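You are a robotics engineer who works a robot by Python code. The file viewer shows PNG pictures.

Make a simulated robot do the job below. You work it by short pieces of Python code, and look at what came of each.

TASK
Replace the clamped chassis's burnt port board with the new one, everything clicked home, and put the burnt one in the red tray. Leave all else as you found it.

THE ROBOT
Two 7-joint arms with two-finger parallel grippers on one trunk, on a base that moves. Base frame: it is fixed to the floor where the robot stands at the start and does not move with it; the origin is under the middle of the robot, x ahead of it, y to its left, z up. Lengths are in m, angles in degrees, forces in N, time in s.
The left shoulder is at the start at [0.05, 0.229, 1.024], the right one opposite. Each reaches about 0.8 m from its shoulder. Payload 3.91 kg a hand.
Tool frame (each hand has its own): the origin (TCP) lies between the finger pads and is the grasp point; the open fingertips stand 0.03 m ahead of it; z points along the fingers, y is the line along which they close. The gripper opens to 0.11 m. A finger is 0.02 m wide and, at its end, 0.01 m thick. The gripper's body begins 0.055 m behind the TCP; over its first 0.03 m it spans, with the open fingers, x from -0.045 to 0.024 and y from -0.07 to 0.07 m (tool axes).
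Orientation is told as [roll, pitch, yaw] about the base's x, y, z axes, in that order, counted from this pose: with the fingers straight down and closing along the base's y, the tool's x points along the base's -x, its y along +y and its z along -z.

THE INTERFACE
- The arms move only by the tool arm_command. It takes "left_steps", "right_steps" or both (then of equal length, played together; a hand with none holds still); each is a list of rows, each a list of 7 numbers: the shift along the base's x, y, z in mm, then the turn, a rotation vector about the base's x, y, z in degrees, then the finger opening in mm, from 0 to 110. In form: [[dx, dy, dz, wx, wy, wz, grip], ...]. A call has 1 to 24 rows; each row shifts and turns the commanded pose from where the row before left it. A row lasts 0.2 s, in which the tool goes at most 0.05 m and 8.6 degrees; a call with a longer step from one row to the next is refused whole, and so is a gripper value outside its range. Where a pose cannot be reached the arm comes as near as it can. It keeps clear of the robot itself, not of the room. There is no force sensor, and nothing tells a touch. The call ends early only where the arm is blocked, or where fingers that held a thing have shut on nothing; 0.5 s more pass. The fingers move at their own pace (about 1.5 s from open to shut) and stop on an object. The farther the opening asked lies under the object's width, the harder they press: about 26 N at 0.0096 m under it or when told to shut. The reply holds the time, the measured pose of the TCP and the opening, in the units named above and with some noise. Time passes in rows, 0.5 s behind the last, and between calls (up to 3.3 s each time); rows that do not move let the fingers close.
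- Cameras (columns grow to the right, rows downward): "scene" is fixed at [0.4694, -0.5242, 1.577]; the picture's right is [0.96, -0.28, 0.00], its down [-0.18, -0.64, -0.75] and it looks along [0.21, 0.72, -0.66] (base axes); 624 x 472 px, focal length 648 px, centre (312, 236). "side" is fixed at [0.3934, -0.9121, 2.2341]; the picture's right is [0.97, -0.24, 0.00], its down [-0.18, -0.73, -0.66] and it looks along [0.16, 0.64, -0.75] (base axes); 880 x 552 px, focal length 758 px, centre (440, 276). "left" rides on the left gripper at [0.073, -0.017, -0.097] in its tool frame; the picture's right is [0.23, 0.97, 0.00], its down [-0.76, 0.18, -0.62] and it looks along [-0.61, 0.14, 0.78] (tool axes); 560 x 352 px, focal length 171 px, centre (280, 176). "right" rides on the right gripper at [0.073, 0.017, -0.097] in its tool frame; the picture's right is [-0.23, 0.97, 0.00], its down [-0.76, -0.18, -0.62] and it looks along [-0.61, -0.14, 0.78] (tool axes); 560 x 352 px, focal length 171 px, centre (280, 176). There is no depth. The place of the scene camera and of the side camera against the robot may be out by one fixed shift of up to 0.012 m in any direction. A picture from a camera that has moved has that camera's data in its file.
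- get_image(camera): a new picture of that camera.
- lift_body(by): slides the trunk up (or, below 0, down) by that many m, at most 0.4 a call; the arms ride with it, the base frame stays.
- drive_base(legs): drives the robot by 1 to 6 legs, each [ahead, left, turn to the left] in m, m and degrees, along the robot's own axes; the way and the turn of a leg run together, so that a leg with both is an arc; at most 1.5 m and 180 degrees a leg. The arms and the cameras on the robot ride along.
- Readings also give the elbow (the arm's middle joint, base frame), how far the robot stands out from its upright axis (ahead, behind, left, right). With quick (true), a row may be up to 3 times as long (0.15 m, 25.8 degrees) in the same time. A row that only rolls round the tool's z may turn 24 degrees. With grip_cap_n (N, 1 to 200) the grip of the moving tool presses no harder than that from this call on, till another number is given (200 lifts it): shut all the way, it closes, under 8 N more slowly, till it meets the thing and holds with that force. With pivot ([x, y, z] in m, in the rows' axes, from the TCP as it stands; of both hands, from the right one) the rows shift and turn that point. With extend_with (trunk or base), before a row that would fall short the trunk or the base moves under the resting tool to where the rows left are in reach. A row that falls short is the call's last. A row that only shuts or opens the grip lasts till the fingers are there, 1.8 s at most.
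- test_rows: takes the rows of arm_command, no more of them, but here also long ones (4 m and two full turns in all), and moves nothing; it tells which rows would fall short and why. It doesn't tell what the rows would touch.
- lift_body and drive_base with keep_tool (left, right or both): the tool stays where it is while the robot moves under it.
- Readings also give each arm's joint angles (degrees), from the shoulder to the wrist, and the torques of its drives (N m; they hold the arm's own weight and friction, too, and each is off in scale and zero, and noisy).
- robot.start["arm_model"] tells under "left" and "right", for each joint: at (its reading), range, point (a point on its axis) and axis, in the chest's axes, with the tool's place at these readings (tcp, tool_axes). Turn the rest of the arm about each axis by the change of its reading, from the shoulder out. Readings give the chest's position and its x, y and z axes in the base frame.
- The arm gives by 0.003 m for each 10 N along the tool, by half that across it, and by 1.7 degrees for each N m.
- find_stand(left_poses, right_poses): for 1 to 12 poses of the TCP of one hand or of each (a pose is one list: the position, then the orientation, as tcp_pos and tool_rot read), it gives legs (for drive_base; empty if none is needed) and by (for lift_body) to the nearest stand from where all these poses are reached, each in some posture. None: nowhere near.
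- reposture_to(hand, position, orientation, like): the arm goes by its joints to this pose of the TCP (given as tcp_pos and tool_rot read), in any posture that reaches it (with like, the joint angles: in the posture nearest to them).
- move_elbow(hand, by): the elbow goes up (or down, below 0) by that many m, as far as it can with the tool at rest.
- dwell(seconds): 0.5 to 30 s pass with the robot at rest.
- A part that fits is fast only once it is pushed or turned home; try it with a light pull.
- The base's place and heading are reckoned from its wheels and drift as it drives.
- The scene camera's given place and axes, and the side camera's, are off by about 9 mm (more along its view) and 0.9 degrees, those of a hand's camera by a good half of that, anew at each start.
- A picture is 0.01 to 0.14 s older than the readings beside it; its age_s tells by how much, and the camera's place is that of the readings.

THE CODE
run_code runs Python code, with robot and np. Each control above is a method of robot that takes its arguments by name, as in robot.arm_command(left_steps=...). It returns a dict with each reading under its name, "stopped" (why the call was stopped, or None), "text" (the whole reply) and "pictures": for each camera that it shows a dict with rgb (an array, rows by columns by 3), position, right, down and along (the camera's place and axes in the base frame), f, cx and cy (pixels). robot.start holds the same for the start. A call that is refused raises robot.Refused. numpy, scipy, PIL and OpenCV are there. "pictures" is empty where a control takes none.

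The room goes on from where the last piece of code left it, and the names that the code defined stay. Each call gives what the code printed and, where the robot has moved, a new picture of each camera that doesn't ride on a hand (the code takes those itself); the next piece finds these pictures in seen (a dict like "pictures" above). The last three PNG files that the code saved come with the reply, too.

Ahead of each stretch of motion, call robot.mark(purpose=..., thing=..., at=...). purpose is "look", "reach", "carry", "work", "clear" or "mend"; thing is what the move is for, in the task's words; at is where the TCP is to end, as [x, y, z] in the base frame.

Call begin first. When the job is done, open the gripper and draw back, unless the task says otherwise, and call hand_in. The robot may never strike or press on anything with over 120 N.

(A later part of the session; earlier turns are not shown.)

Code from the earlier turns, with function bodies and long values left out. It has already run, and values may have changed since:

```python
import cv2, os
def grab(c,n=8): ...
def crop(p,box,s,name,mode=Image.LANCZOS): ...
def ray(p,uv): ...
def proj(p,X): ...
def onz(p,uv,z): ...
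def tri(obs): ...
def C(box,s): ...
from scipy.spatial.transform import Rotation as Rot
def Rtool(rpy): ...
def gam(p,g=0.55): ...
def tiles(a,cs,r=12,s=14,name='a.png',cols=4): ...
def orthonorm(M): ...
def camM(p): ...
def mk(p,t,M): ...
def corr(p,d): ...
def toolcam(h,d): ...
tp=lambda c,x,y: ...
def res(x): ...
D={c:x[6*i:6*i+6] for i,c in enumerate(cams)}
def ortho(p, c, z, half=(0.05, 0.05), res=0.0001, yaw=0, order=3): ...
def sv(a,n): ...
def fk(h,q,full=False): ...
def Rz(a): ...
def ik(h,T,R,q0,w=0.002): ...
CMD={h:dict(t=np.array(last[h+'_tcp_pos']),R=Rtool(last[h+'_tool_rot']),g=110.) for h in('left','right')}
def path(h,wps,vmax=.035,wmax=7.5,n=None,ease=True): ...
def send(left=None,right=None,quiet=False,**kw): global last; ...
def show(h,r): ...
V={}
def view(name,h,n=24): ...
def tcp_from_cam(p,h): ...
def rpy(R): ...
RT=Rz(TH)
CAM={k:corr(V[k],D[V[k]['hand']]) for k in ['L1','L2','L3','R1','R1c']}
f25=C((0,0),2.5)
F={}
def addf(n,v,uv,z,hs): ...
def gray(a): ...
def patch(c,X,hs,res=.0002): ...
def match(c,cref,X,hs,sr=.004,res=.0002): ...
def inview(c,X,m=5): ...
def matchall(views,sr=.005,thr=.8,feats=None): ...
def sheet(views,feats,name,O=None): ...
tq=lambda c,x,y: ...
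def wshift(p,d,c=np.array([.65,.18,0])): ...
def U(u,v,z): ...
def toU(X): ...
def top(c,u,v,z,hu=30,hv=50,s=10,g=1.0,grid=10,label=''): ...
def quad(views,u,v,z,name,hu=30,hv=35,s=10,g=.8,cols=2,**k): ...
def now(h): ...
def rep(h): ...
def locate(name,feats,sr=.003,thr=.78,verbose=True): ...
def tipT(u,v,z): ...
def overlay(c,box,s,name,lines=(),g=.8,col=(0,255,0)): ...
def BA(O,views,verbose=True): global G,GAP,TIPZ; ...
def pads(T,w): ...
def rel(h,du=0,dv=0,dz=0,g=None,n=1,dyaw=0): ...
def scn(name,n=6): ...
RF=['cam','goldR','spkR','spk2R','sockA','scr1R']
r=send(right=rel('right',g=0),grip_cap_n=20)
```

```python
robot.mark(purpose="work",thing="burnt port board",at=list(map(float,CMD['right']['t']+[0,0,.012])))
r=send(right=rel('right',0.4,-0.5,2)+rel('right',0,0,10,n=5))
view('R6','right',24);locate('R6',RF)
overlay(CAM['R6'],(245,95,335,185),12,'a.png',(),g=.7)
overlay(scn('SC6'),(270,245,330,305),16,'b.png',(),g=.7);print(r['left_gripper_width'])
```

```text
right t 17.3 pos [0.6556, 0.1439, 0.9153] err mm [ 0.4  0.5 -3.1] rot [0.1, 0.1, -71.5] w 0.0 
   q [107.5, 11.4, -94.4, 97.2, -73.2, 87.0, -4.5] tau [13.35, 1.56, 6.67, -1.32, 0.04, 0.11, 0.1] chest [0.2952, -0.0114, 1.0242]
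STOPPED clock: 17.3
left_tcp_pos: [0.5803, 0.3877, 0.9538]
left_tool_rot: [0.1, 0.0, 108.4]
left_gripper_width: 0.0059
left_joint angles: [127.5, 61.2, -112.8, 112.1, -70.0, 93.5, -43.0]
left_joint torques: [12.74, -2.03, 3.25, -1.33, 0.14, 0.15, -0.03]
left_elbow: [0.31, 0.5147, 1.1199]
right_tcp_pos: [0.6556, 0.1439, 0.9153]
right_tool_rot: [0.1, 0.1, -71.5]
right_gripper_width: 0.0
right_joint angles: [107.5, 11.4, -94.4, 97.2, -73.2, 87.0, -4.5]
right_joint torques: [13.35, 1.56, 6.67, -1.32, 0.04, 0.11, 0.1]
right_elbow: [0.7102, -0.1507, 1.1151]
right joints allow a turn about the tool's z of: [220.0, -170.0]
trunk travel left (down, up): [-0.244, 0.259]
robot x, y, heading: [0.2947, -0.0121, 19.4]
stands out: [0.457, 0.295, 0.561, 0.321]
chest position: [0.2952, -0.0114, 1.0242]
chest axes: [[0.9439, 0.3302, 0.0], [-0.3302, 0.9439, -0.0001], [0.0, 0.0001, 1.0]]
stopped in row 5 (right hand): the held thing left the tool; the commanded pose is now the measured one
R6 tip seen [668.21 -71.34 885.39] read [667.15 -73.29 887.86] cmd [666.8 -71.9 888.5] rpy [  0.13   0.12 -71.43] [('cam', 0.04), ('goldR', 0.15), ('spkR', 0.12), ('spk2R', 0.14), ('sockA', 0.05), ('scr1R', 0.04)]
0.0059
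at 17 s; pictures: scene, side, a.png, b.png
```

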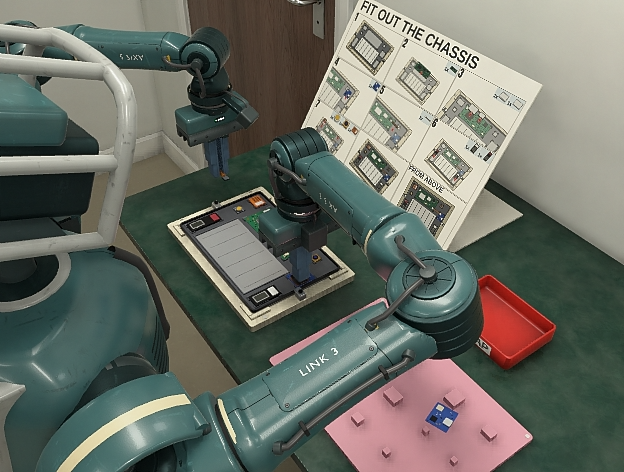

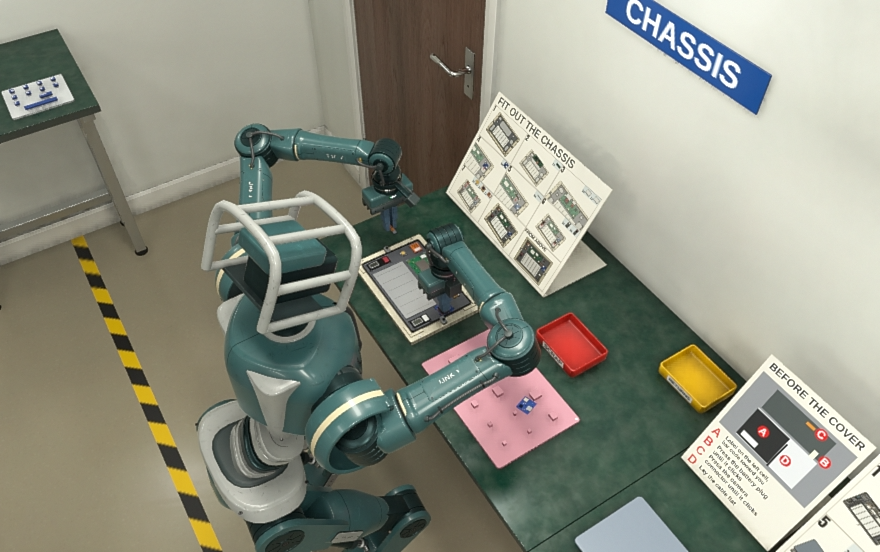

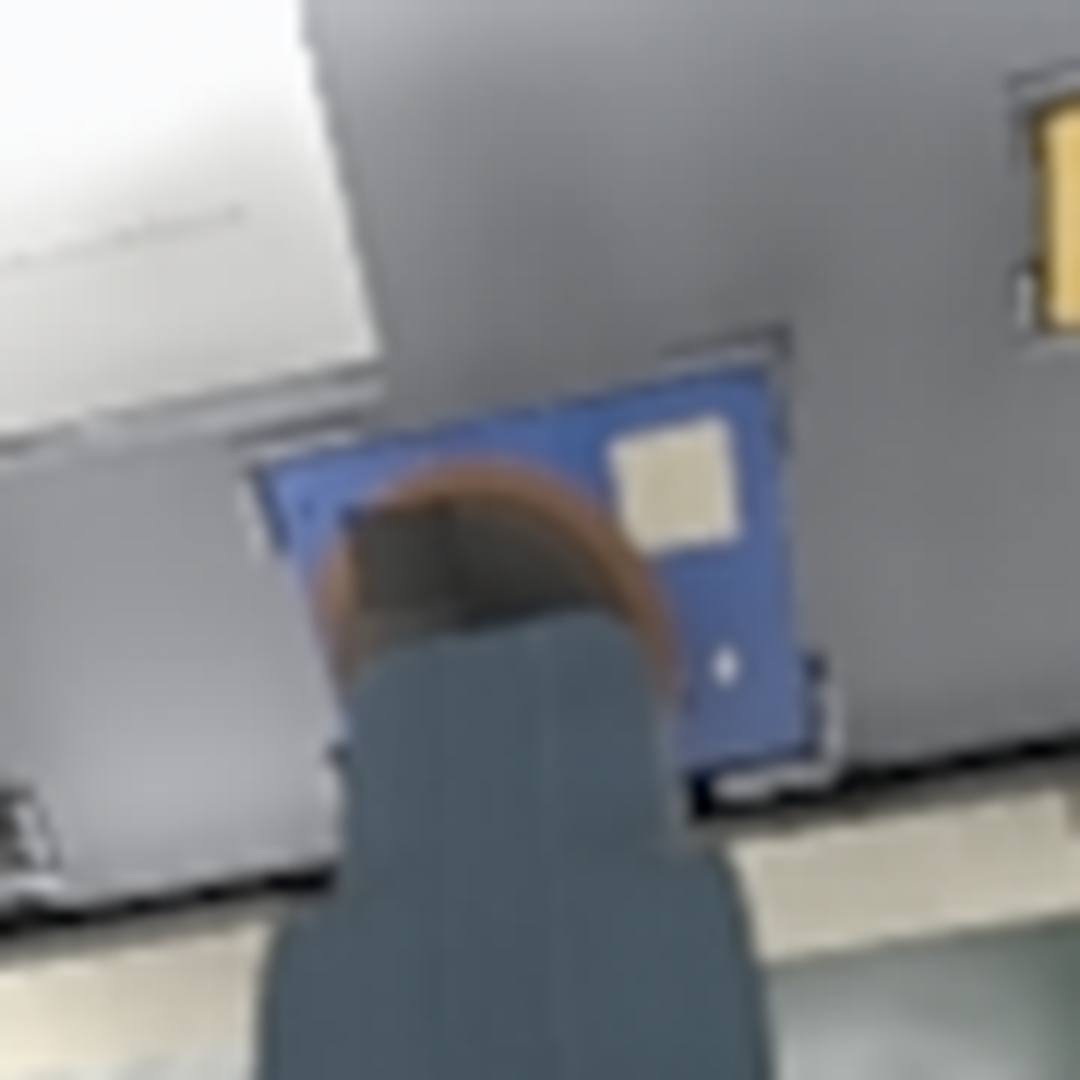

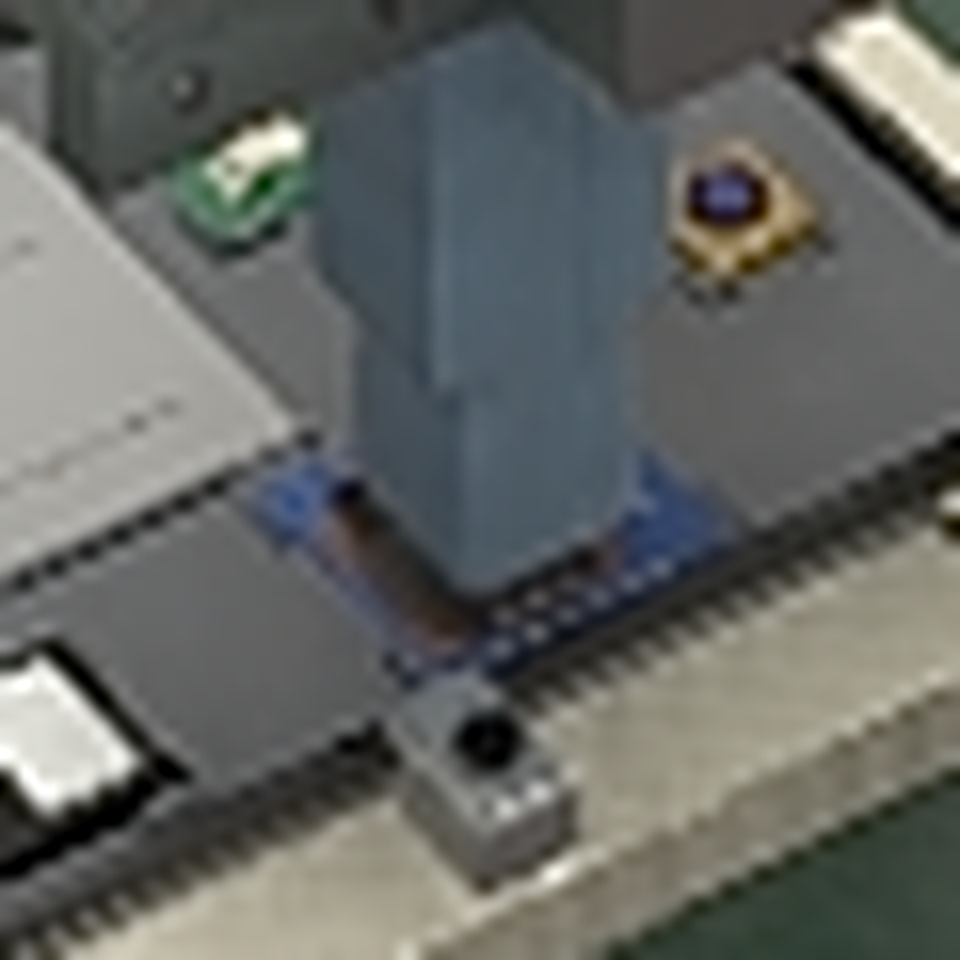

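```python
CMD['right']['t']=V['R6']['T'][0].copy();CMD['right']['R']=V['R6']['T'][1].copy()
def avgtop(vs,u,v,z,hu,hv,s,g=.8):
    return np.mean([top(CAM[x],u,v,z,hu,hv,s,g,grid=5,label='+'.join(vs)) for x in vs],0)
def stretch(a,lo=40,hi=200): return (a-lo)*255/(hi-lo)
z=876.5
sv(stretch(np.vstack([np.hstack([avgtop(['L3','L4b','L5','L6'],672,-67,z,22,24,15),avgtop(['R2','R3','R5','R6'],672,-67,z,22,24,15)]),np.hstack([avgtop(['R1','R1c','R1f'],672,-67,z,22,24,15),avgtop(['R6'],672,-67,z,22,24,15)])])),'a.png')
sv(stretch(np.vstack([np.hstack([avgtop(['L3','L4b','L5','L6'],712,-33,z,18,24,15),avgtop(['R2','R3','R5','R6'],712,-33,z,18,24,15)]),np.hstack([avgtop(['R1','R1e','R1f'],712,-33,z,18,24,15),avgtop(['L1'],712,-33,z,18,24,15,1.6)])])),'b.png')
```

```text
at 17 s; pictures: a.png, b.png
```

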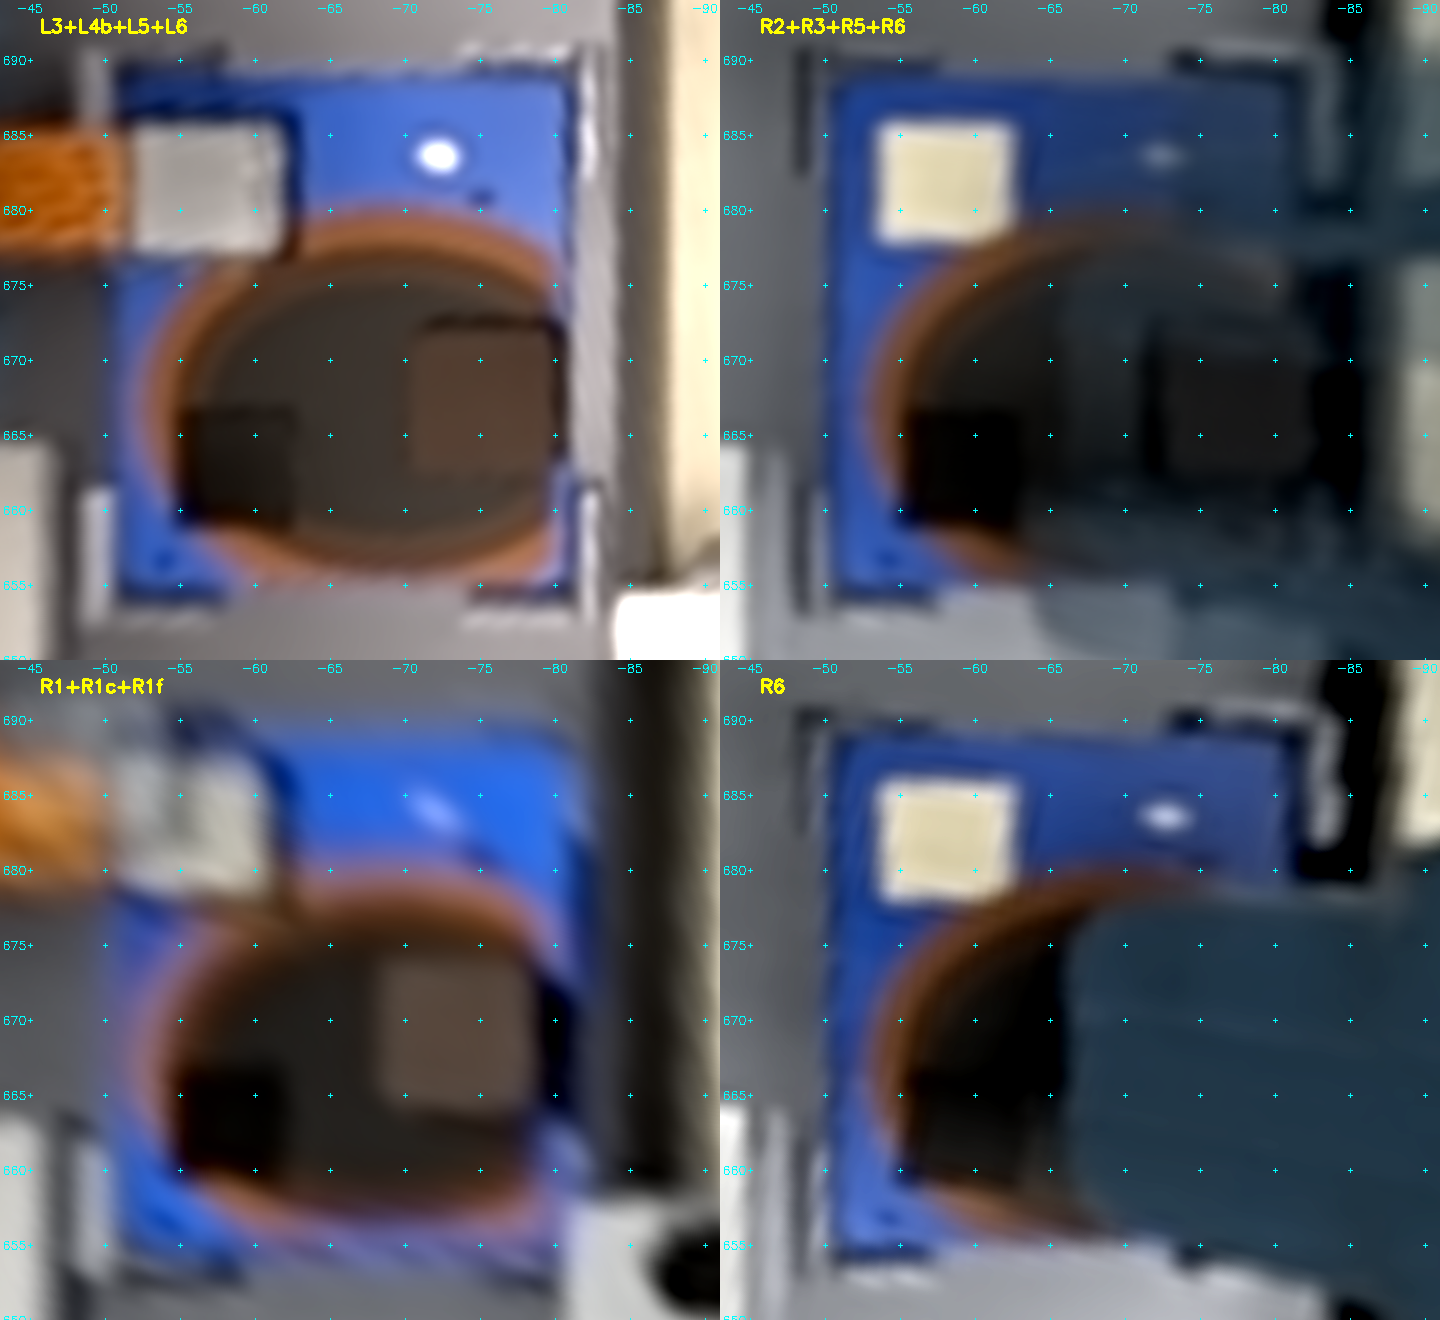

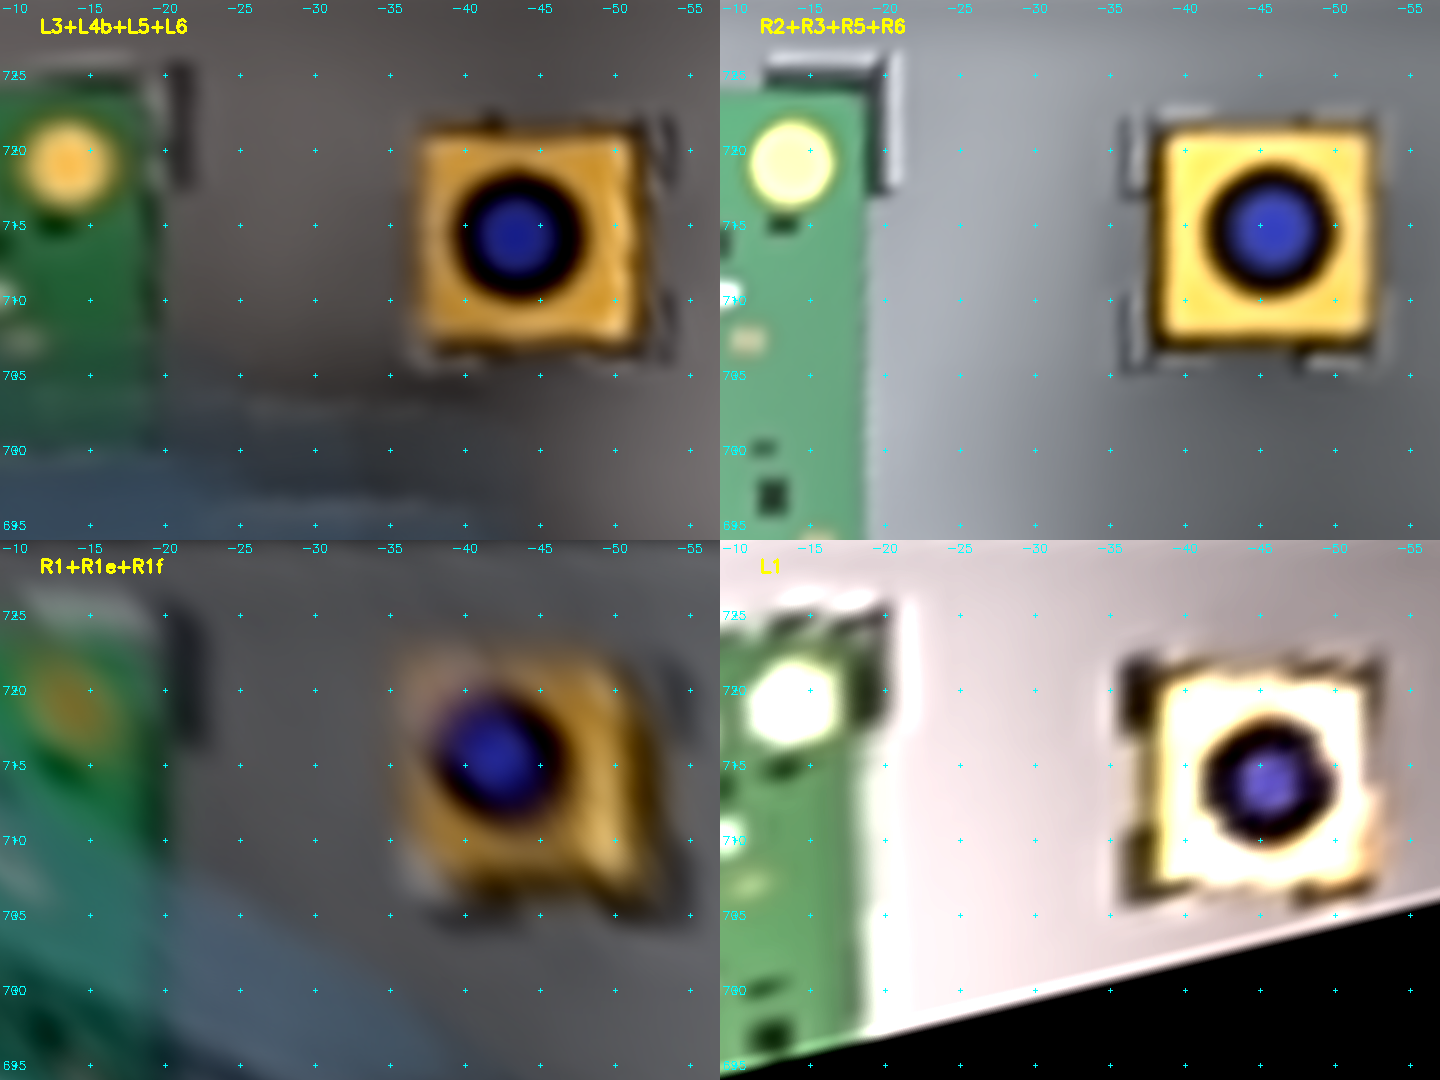

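```python
def toolface(name,x=9.6,s=16,zr=(5,34),yr=22,g=.55):
    h=V[name]['hand'];c=toolcam(h,D[h]);ys=(np.arange(2*yr*s)+.5)/s-yr;zs=zr[1]-(np.arange((zr[1]-zr[0])*s)+.5)/s
    X=np.stack(np.broadcast_arrays(x,ys[None,:],zs[:,None]),-1)*1e-3;uv=(proj(c,X)-.5).astype(np.float32)
    a=cv2.remap(V[name]['f32'],uv[...,0],uv[...,1],cv2.INTER_CUBIC);a=np.clip(stretch(255*(np.clip(a,0,255)/255)**g,60,200),0,255).astype(np.uint8)
    for y in range(-20,21,5):
        for z in range(10,31,5):cv2.drawMarker(a,(int((y+yr)*s),int((zr[1]-z)*s)),(255,255,0),0,7)
    cv2.putText(a,name,(5,20),0,.7,(255,0,0),2);return a
sv(np.vstack([np.hstack([toolface(a),toolface(b)]) for a,b in[('R2','L3'),('R5','L6'),('R6','L7')]]),'a.png')
```

```text
at 17 s; pictures: a.png
```

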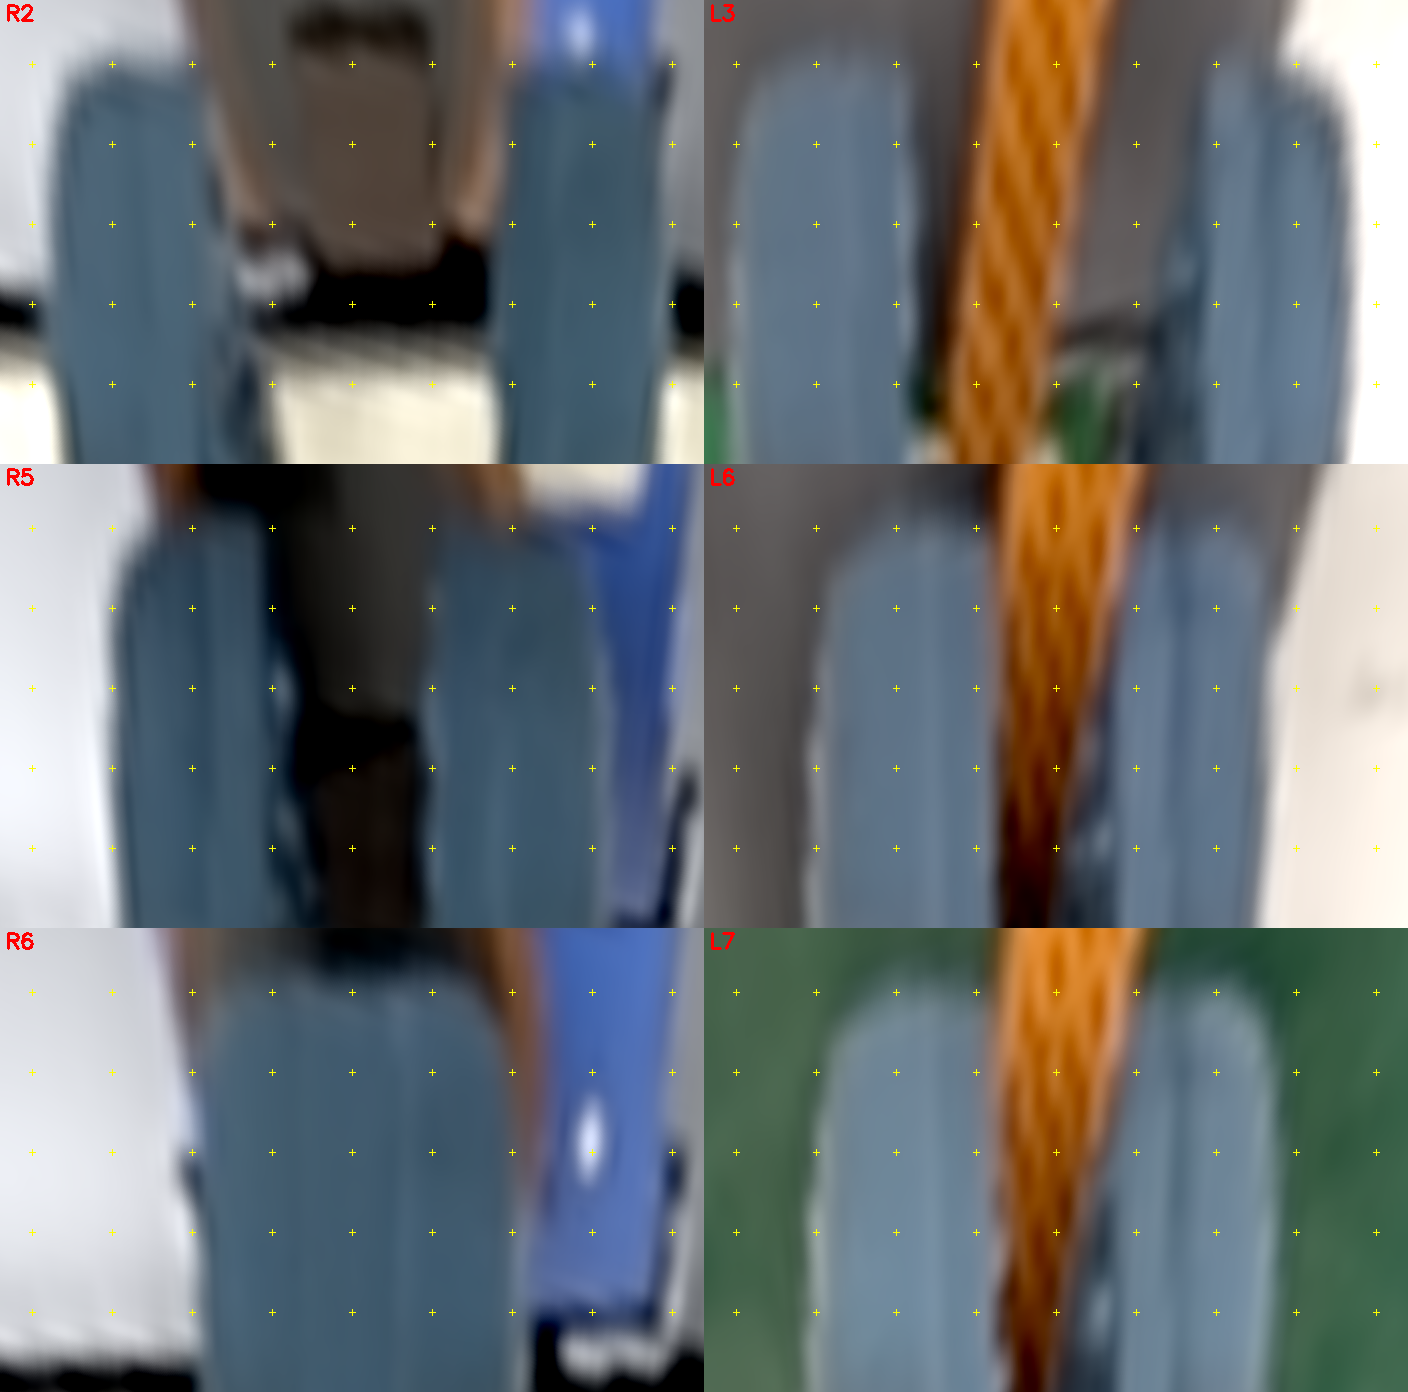

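```python
F['bsock']=[U(682,-58,877.1),.0065,'R3'];F['bcorn']=[U(661,-56.5,876.7),.0045,'R3'];F['bring']=[U(672,-55,876.6),.004,'R3']
view('R6b','right',40);locate('R6b',RF)
def where(name,n,z=None,sr=.003):
    X,hs,ref=F[n];uv,s=match(CAM[name],CAM[ref],X,hs,sr)
    return None if uv is None else (np.round(toU(onz(CAM[name],uv,X[2] if z is None else z*1e-3)),2),round(s,2))
for v in ['R2','R3','R4','R5','R6','R6b']:print(v,[where(v,n) for n in['bsock','bcorn','bring']])
sv(stretch(np.vstack([np.hstack([avgtop([a],668,-74,879.1,14,16,22,.6),avgtop([b],668,-74,879.1,14,16,22,.6)]) for a,b in[('R4','R5'),('L4b','R1')]]),40,160),'a.png')
```

```text
R6b tip seen [668.21 -71.34 885.39] read [667.15 -73.29 887.86] cmd [668.21 -71.34 885.39] rpy [  0.13   0.12 -71.43] [('cam', 0.04), ('goldR', 0.15), ('spkR', 0.12), ('spk2R', 0.14), ('sockA', 0.05), ('scr1R', 0.04)]
R2 [(array([682.09, -58.2 , 877.1 ]), 0.97), (array([661.37, -56.29, 876.7 ]), 0.99), (array([672.01, -55.04, 876.6 ]), 1.0)]
R3 [(array([682. , -58. , 877.1]), 1.0), (array([661.01, -56.51, 876.7 ]), 1.0), (array([671.95, -55.06, 876.6 ]), 1.0)]
R4 [(array([681.96, -58.02, 877.1 ]), 1.0), (array([661.04, -56.52, 876.7 ]), 1.0), (array([672.2 , -55.16, 876.6 ]), 1.0)]
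R5 [(array([681.83, -57.82, 877.1 ]), 0.97), (array([660.65, -56.15, 876.7 ]), 1.0), (array([671.66, -54.79, 876.6 ]), 0.99)]
R6 [(array([682.29, -58.23, 877.1 ]), 0.94), (array([661.35, -56.23, 876.7 ]), 0.97), (array([671.95, -55.05, 876.6 ]), 0.99)]
R6b [(array([682.29, -58.23, 877.1 ]), 0.94), (array([661.35, -56.23, 876.7 ]), 0.97), (array([671.95, -55.05, 876.6 ]), 0.99)]
at 17 s; pictures: a.png
```

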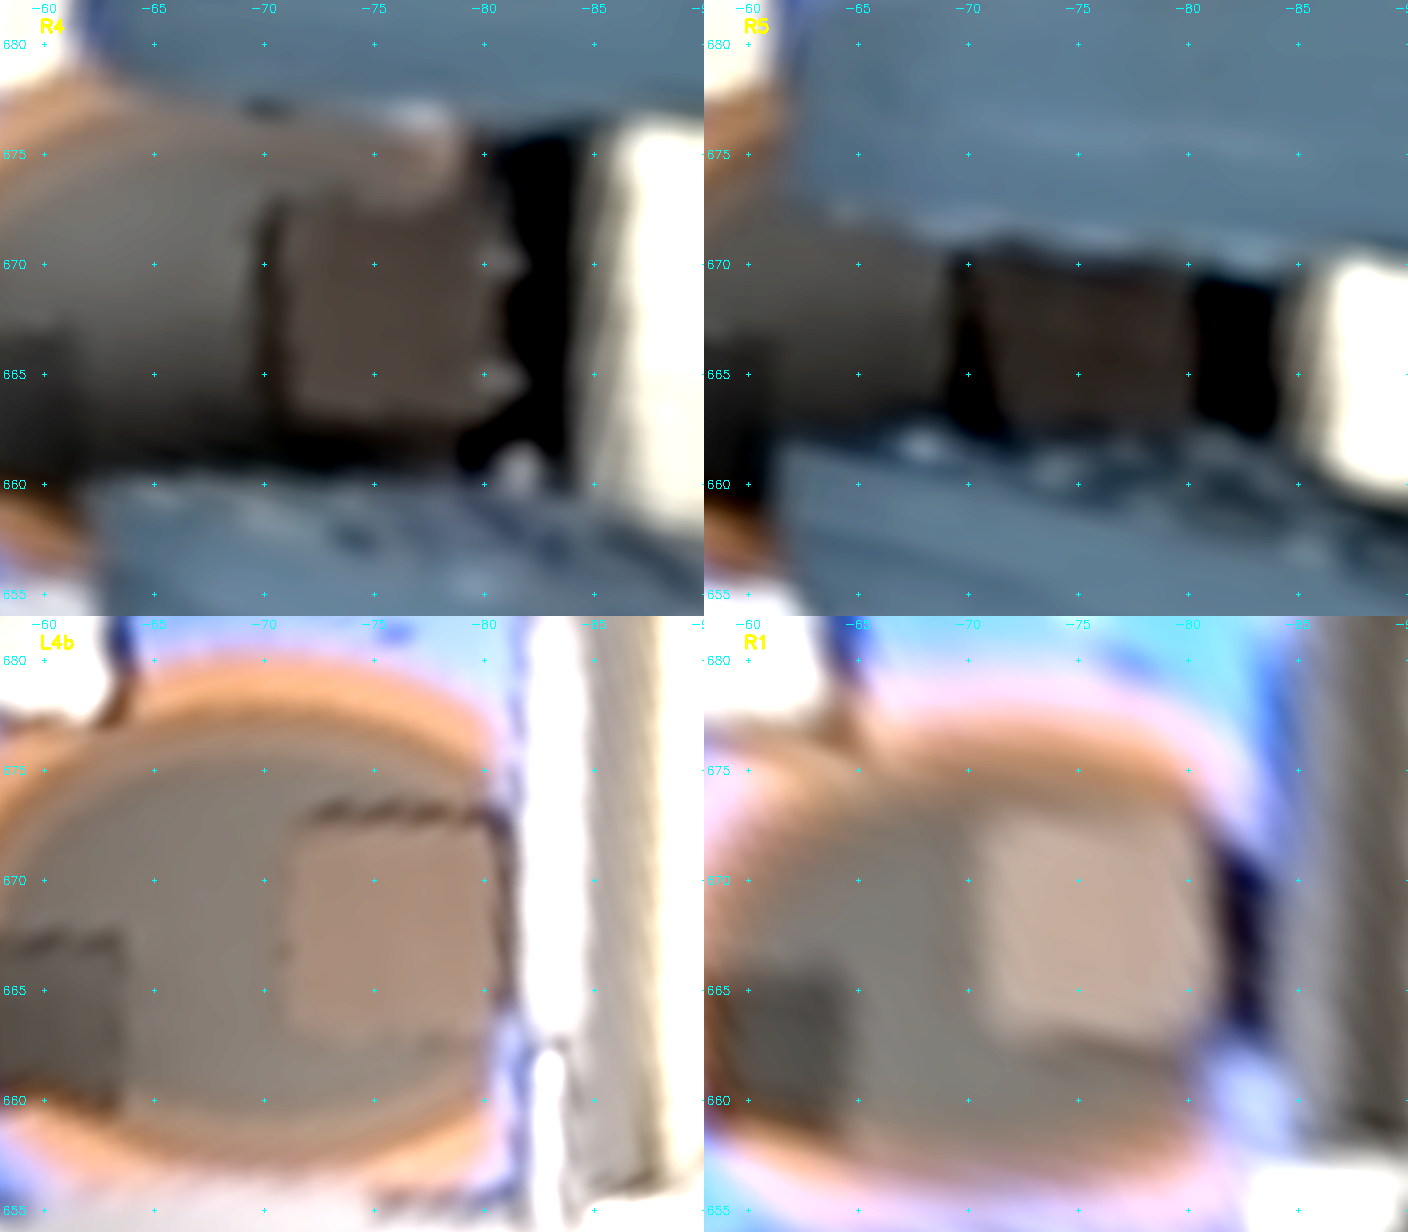

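```python
CORN=np.array([10.0,0,30.6])*1e-3
def lean(th,yaw=-71.5): return Rtool([0,0,yaw])@Rot.from_euler('y',-th,degrees=True).as_matrix()
RL=lean(26);print(RT.T@RL)
def cornT(u,v,z,R): return U(u,v,z)-R@CORN
def corner(name):
    t,R=V[name]['T'];c=V[name]['cmd'];print('corner seen',np.round(toU(t+R@CORN),2),'cmd',np.round(toU(c['t']+c['R']@CORN),2),'rot err',np.round(RT.T@np.degrees(Rot.from_matrix(R@c['R'].T).as_rotvec()),2));return toU(t+R@CORN)
rr=path('right',[(cornT(667.7,-72,878.2,RL),RL,15)])
t=robot.test_rows(right_steps=rr)['text'];print(len(rr),t)
assert (RT.T@RL)[2,0]<0
if 'every row' in t:
    robot.mark(purpose="mend",thing="burnt port board",at=list(map(float,cornT(667.7,-72,876.5,RL))))
    r=send(right=rr)
    view('R7','right',30);locate('R7',RF);corner('R7')
    overlay(CAM['R7'],(215,75,365,195),8,'a.png',pads(V['R7']['T'],15),g=.7)
    overlay(scn('SC7'),(270,245,330,305),16,'b.png',pads(V['R7']['T'],15),g=.7);print(r['left_gripper_width'])
```

```text
[[ 0.      1.     -0.    ]
 [ 0.8988  0.     -0.4384]
 [-0.4384  0.     -0.8988]]
5 every row is in reach
right t 18.8 pos [0.6545, 0.1489, 0.9112] err mm [-0.1  1.1  1.1] rot [0.2, -26.2, -71.6] w 0.0149 
   q [113.5, -6.5, -105.4, 81.7, -66.9, 102.7, -7.2] tau [12.97, 3.34, 5.48, -1.84, -0.03, 0.47, 0.01] chest [0.295, -0.0114, 1.0242]
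R7 tip seen [667.51 -79.94 883.97] read [666.99 -80.1  883.98] cmd [667.7  -80.67 883.24] rpy [  0.21 -26.1  -71.47] [('cam', 0.05), ('goldR', 0.33), ('spkR', 0.05), ('spk2R', 0.07), ('sockA', 0.28)]
corner seen [667.51 -71.28 878.91] cmd [667.7 -72.  878.2] rot err [-0.1  -0.19  0.12]
0.0059
at 19 s; pictures: scene, side, a.png, b.png
```

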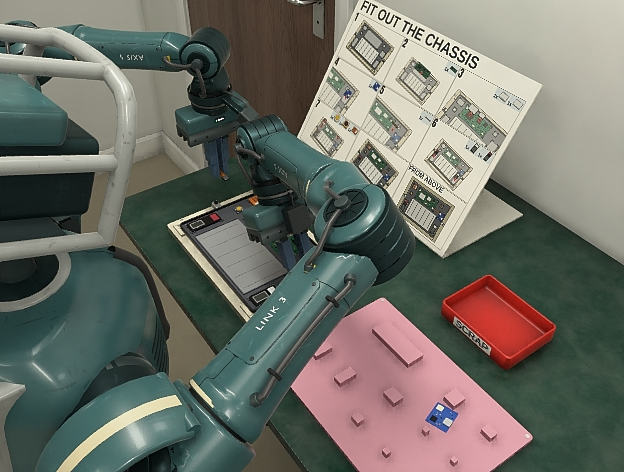

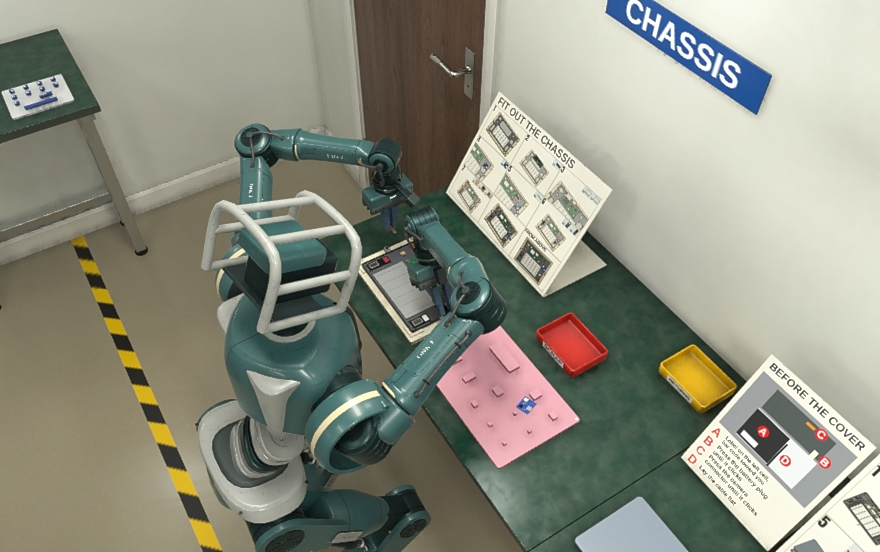

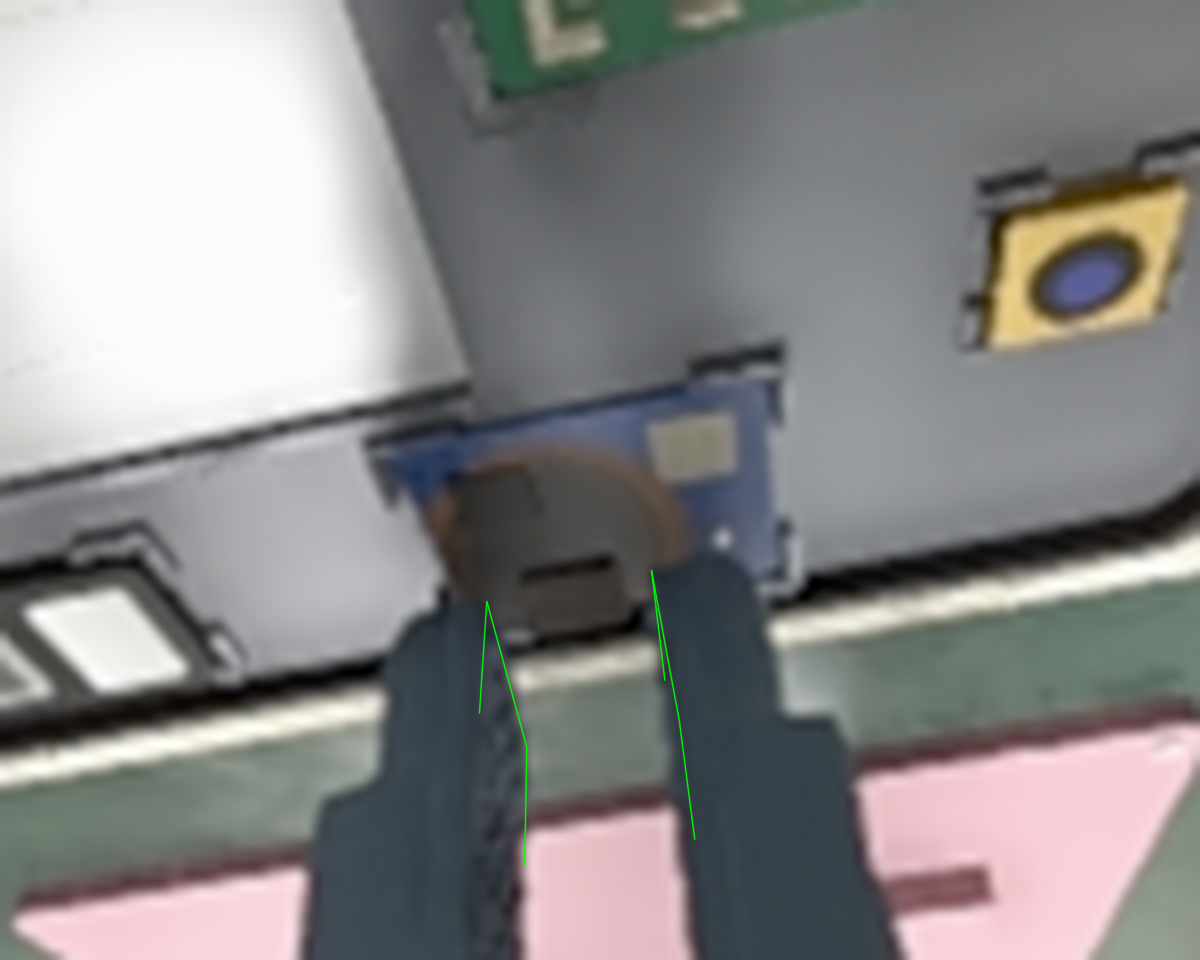

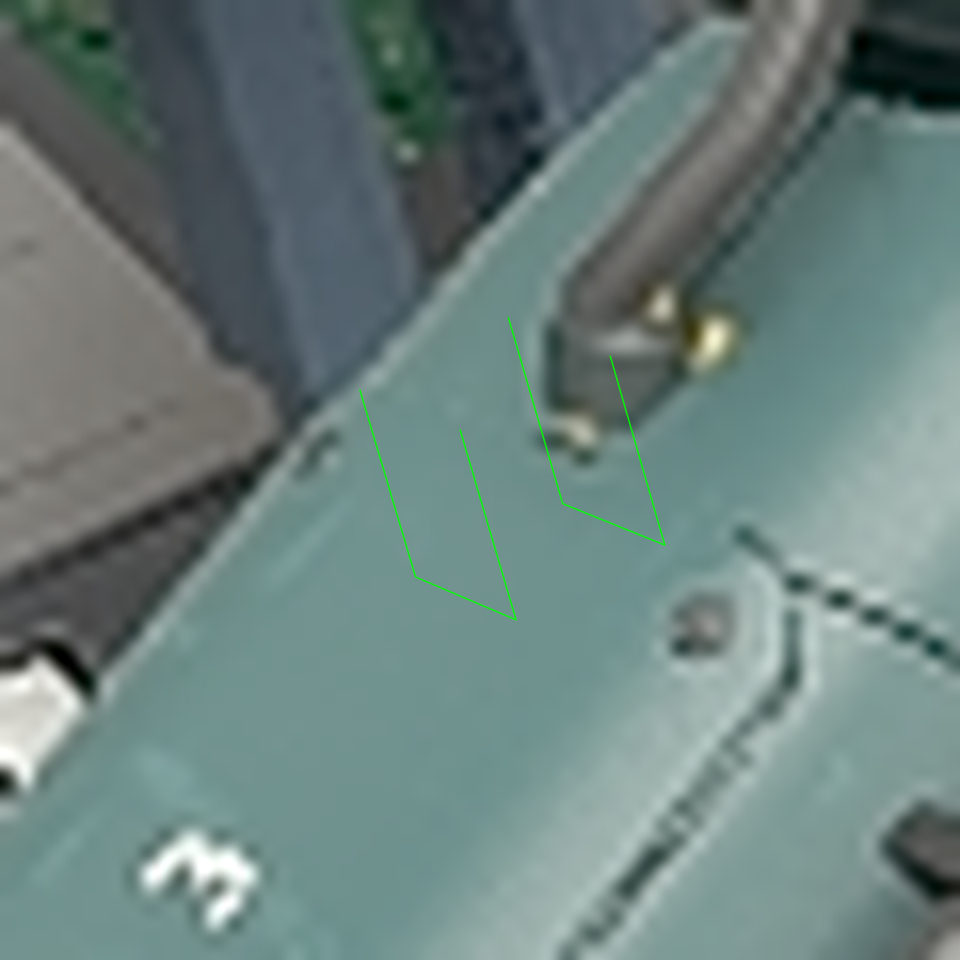

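```python
r=send(right=rel('right',0.1,-0.7,-3.1,n=2))
view('R8','right',24);locate('R8',RF);c=corner('R8')
if c[2]<877.3:
    r=send(right=rel('right',g=0),grip_cap_n=15)
    view('R9','right',24);locate('R9',RF);c=corner('R9')
    overlay(CAM['R9'],(245,95,335,185),12,'b.png',(),g=.7)
overlay(CAM['R8'],(245,95,335,185),12,'a.png',(),g=.7);
```

```text
right t 19.5 pos [0.6536, 0.1477, 0.9087] err mm [-1.4  0.5  1.7] rot [0.2, -26.0, -71.6] w 0.0149 
   q [113.2, -6.4, -105.5, 82.1, -67.2, 102.4, -6.9] tau [12.04, 2.71, 4.5, -1.14, 0.18, 0.39, 0.03] chest [0.2952, -0.0114, 1.0243]
R8 tip seen [667.23 -80.29 881.52] read [666.89 -82.02 882.3 ] cmd [667.8  -81.37 880.14] rpy [  0.2  -25.96 -71.55] [('cam', 0.08), ('goldR', 0.22), ('spkR', 0.02), ('spk2R', 0.08), ('sockA', 0.24)]
corner seen [667.24 -71.62 876.49] cmd [667.8 -72.7 875.1] rot err [ 0.04 -0.18  0.04]
right t 20.4 pos [0.6541, 0.1481, 0.9087] err mm [-0.9  0.9  1.7] rot [0.1, -26.0, -71.6] w 0.0092 
   q [113.2, -6.6, -105.5, 81.7, -67.2, 102.6, -7.1] tau [11.19, 2.22, 4.82, -1.62, 0.31, 0.66, 0.04] chest [0.2952, -0.0114, 1.0242]
R9 tip seen [667.77 -80.32 881.6 ] read [666.97 -81.97 881.76] cmd [667.8  -81.37 880.14] rpy [  0.27 -26.17 -71.66] [('cam', 0.14), ('goldR', 0.35), ('spkR', 0.1), ('spk2R', 0.15), ('sockA', 0.34)]
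corner seen [667.8  -71.67 876.54] cmd [667.8 -72.7 875.1] rot err [-0.17 -0.24 -0.04]
at 20 s; pictures: scene, side, b.png, a.png
```

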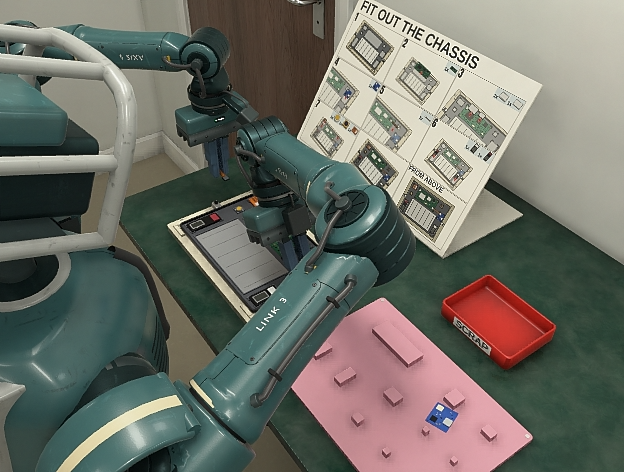

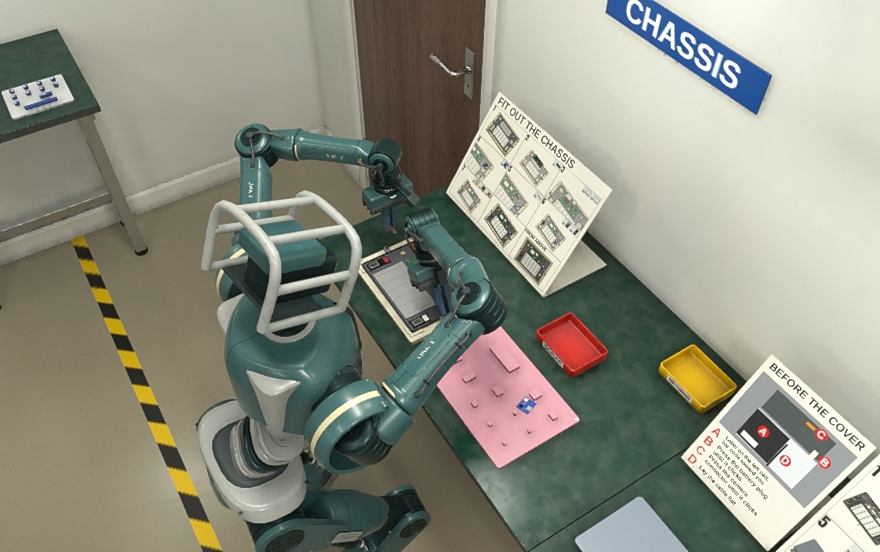

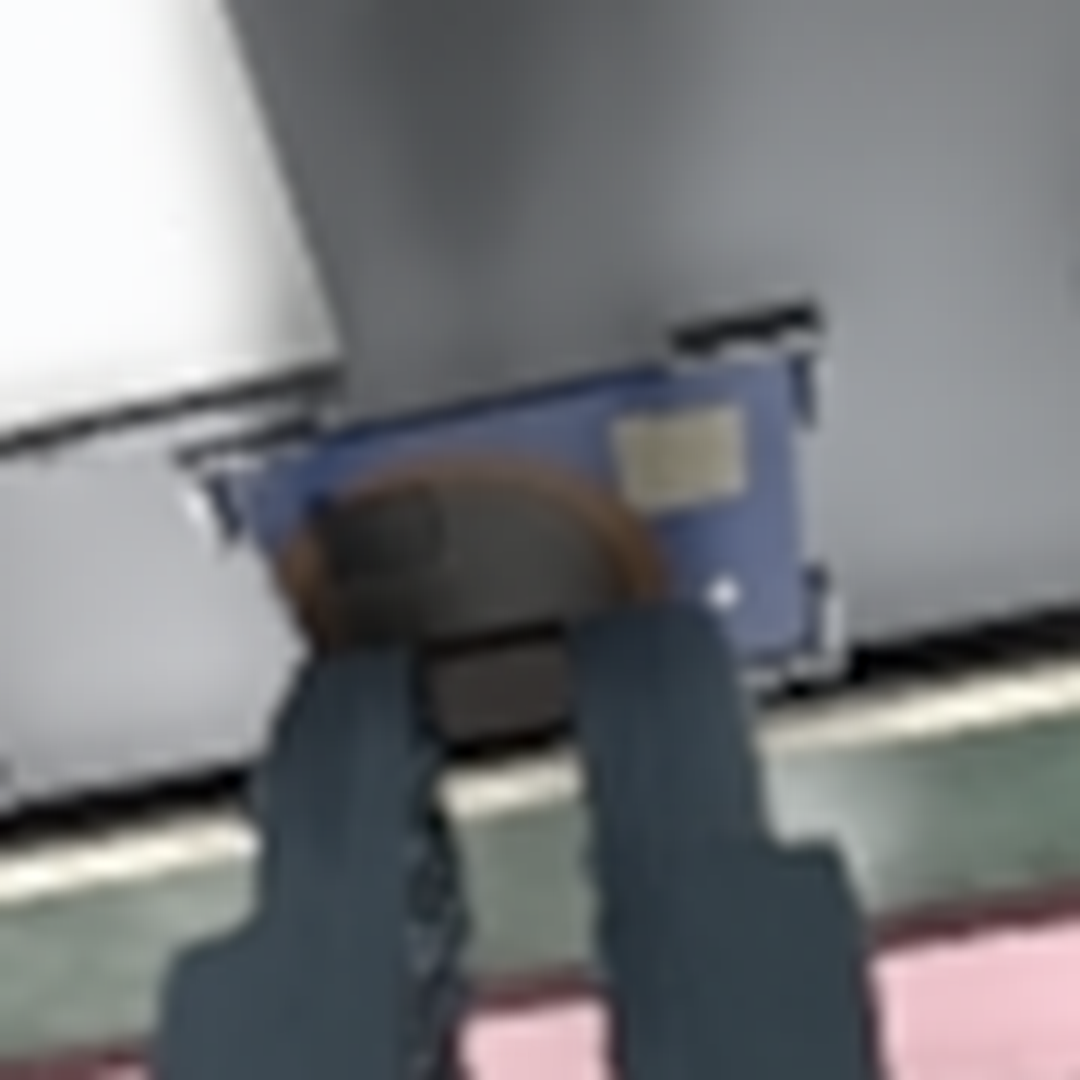

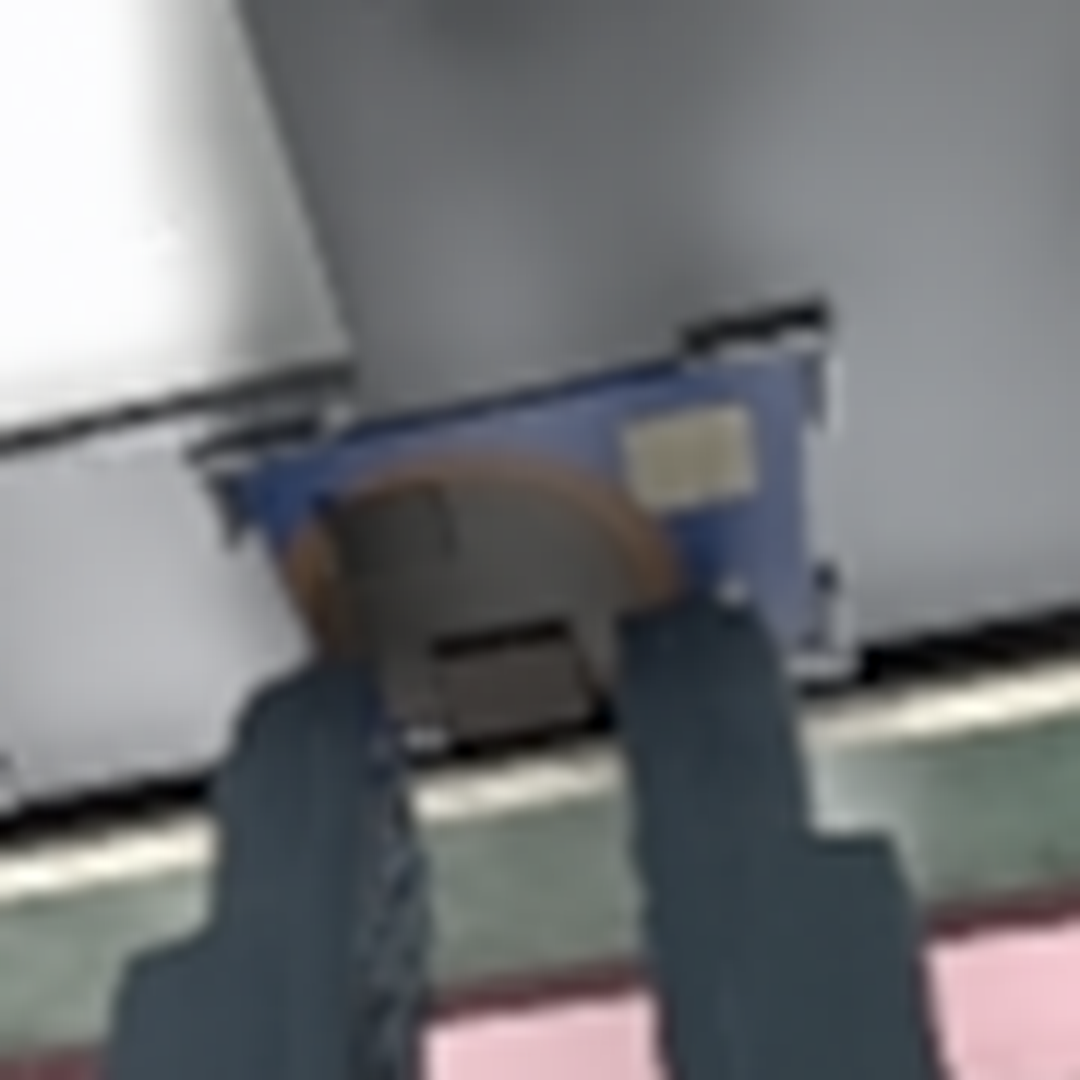

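```python
robot.mark(purpose="work",thing="burnt port board",at=list(map(float,CMD['right']['t']+[0,0,.012])))
r=send(right=rel('right',0,0.4,3.8,n=2))
view('R10','right',24);locate('R10',RF);c=corner('R10')
overlay(CAM['R10'],(245,95,335,185),12,'a.png',(),g=.7);
```

```text
right t 21.2 pos [0.6545, 0.1469, 0.9122] err mm [-0.3 -0.6  1.4] rot [0.0, -26.2, -71.7] w 0.0092 
   q [113.5, -6.6, -105.3, 81.8, -66.9, 103.0, -7.1] tau [12.69, 2.29, 5.53, -2.13, 0.22, 0.66, -0.07] chest [0.2954, -0.0114, 1.0242]
R10 tip seen [666.68 -80.53 884.62] read [667.16 -80.87 884.48] cmd [667.8  -80.97 883.94] rpy [ -0.02 -26.26 -71.53] [('cam', 0.19), ('goldR', 0.28), ('spkR', 0.05), ('spk2R', 0.13), ('sockA', 0.32)]
corner seen [666.69 -71.89 879.54] cmd [667.8 -72.3 878.9] rot err [-0.26  0.02 -0.04]
at 21 s; pictures: scene, side, a.png
```

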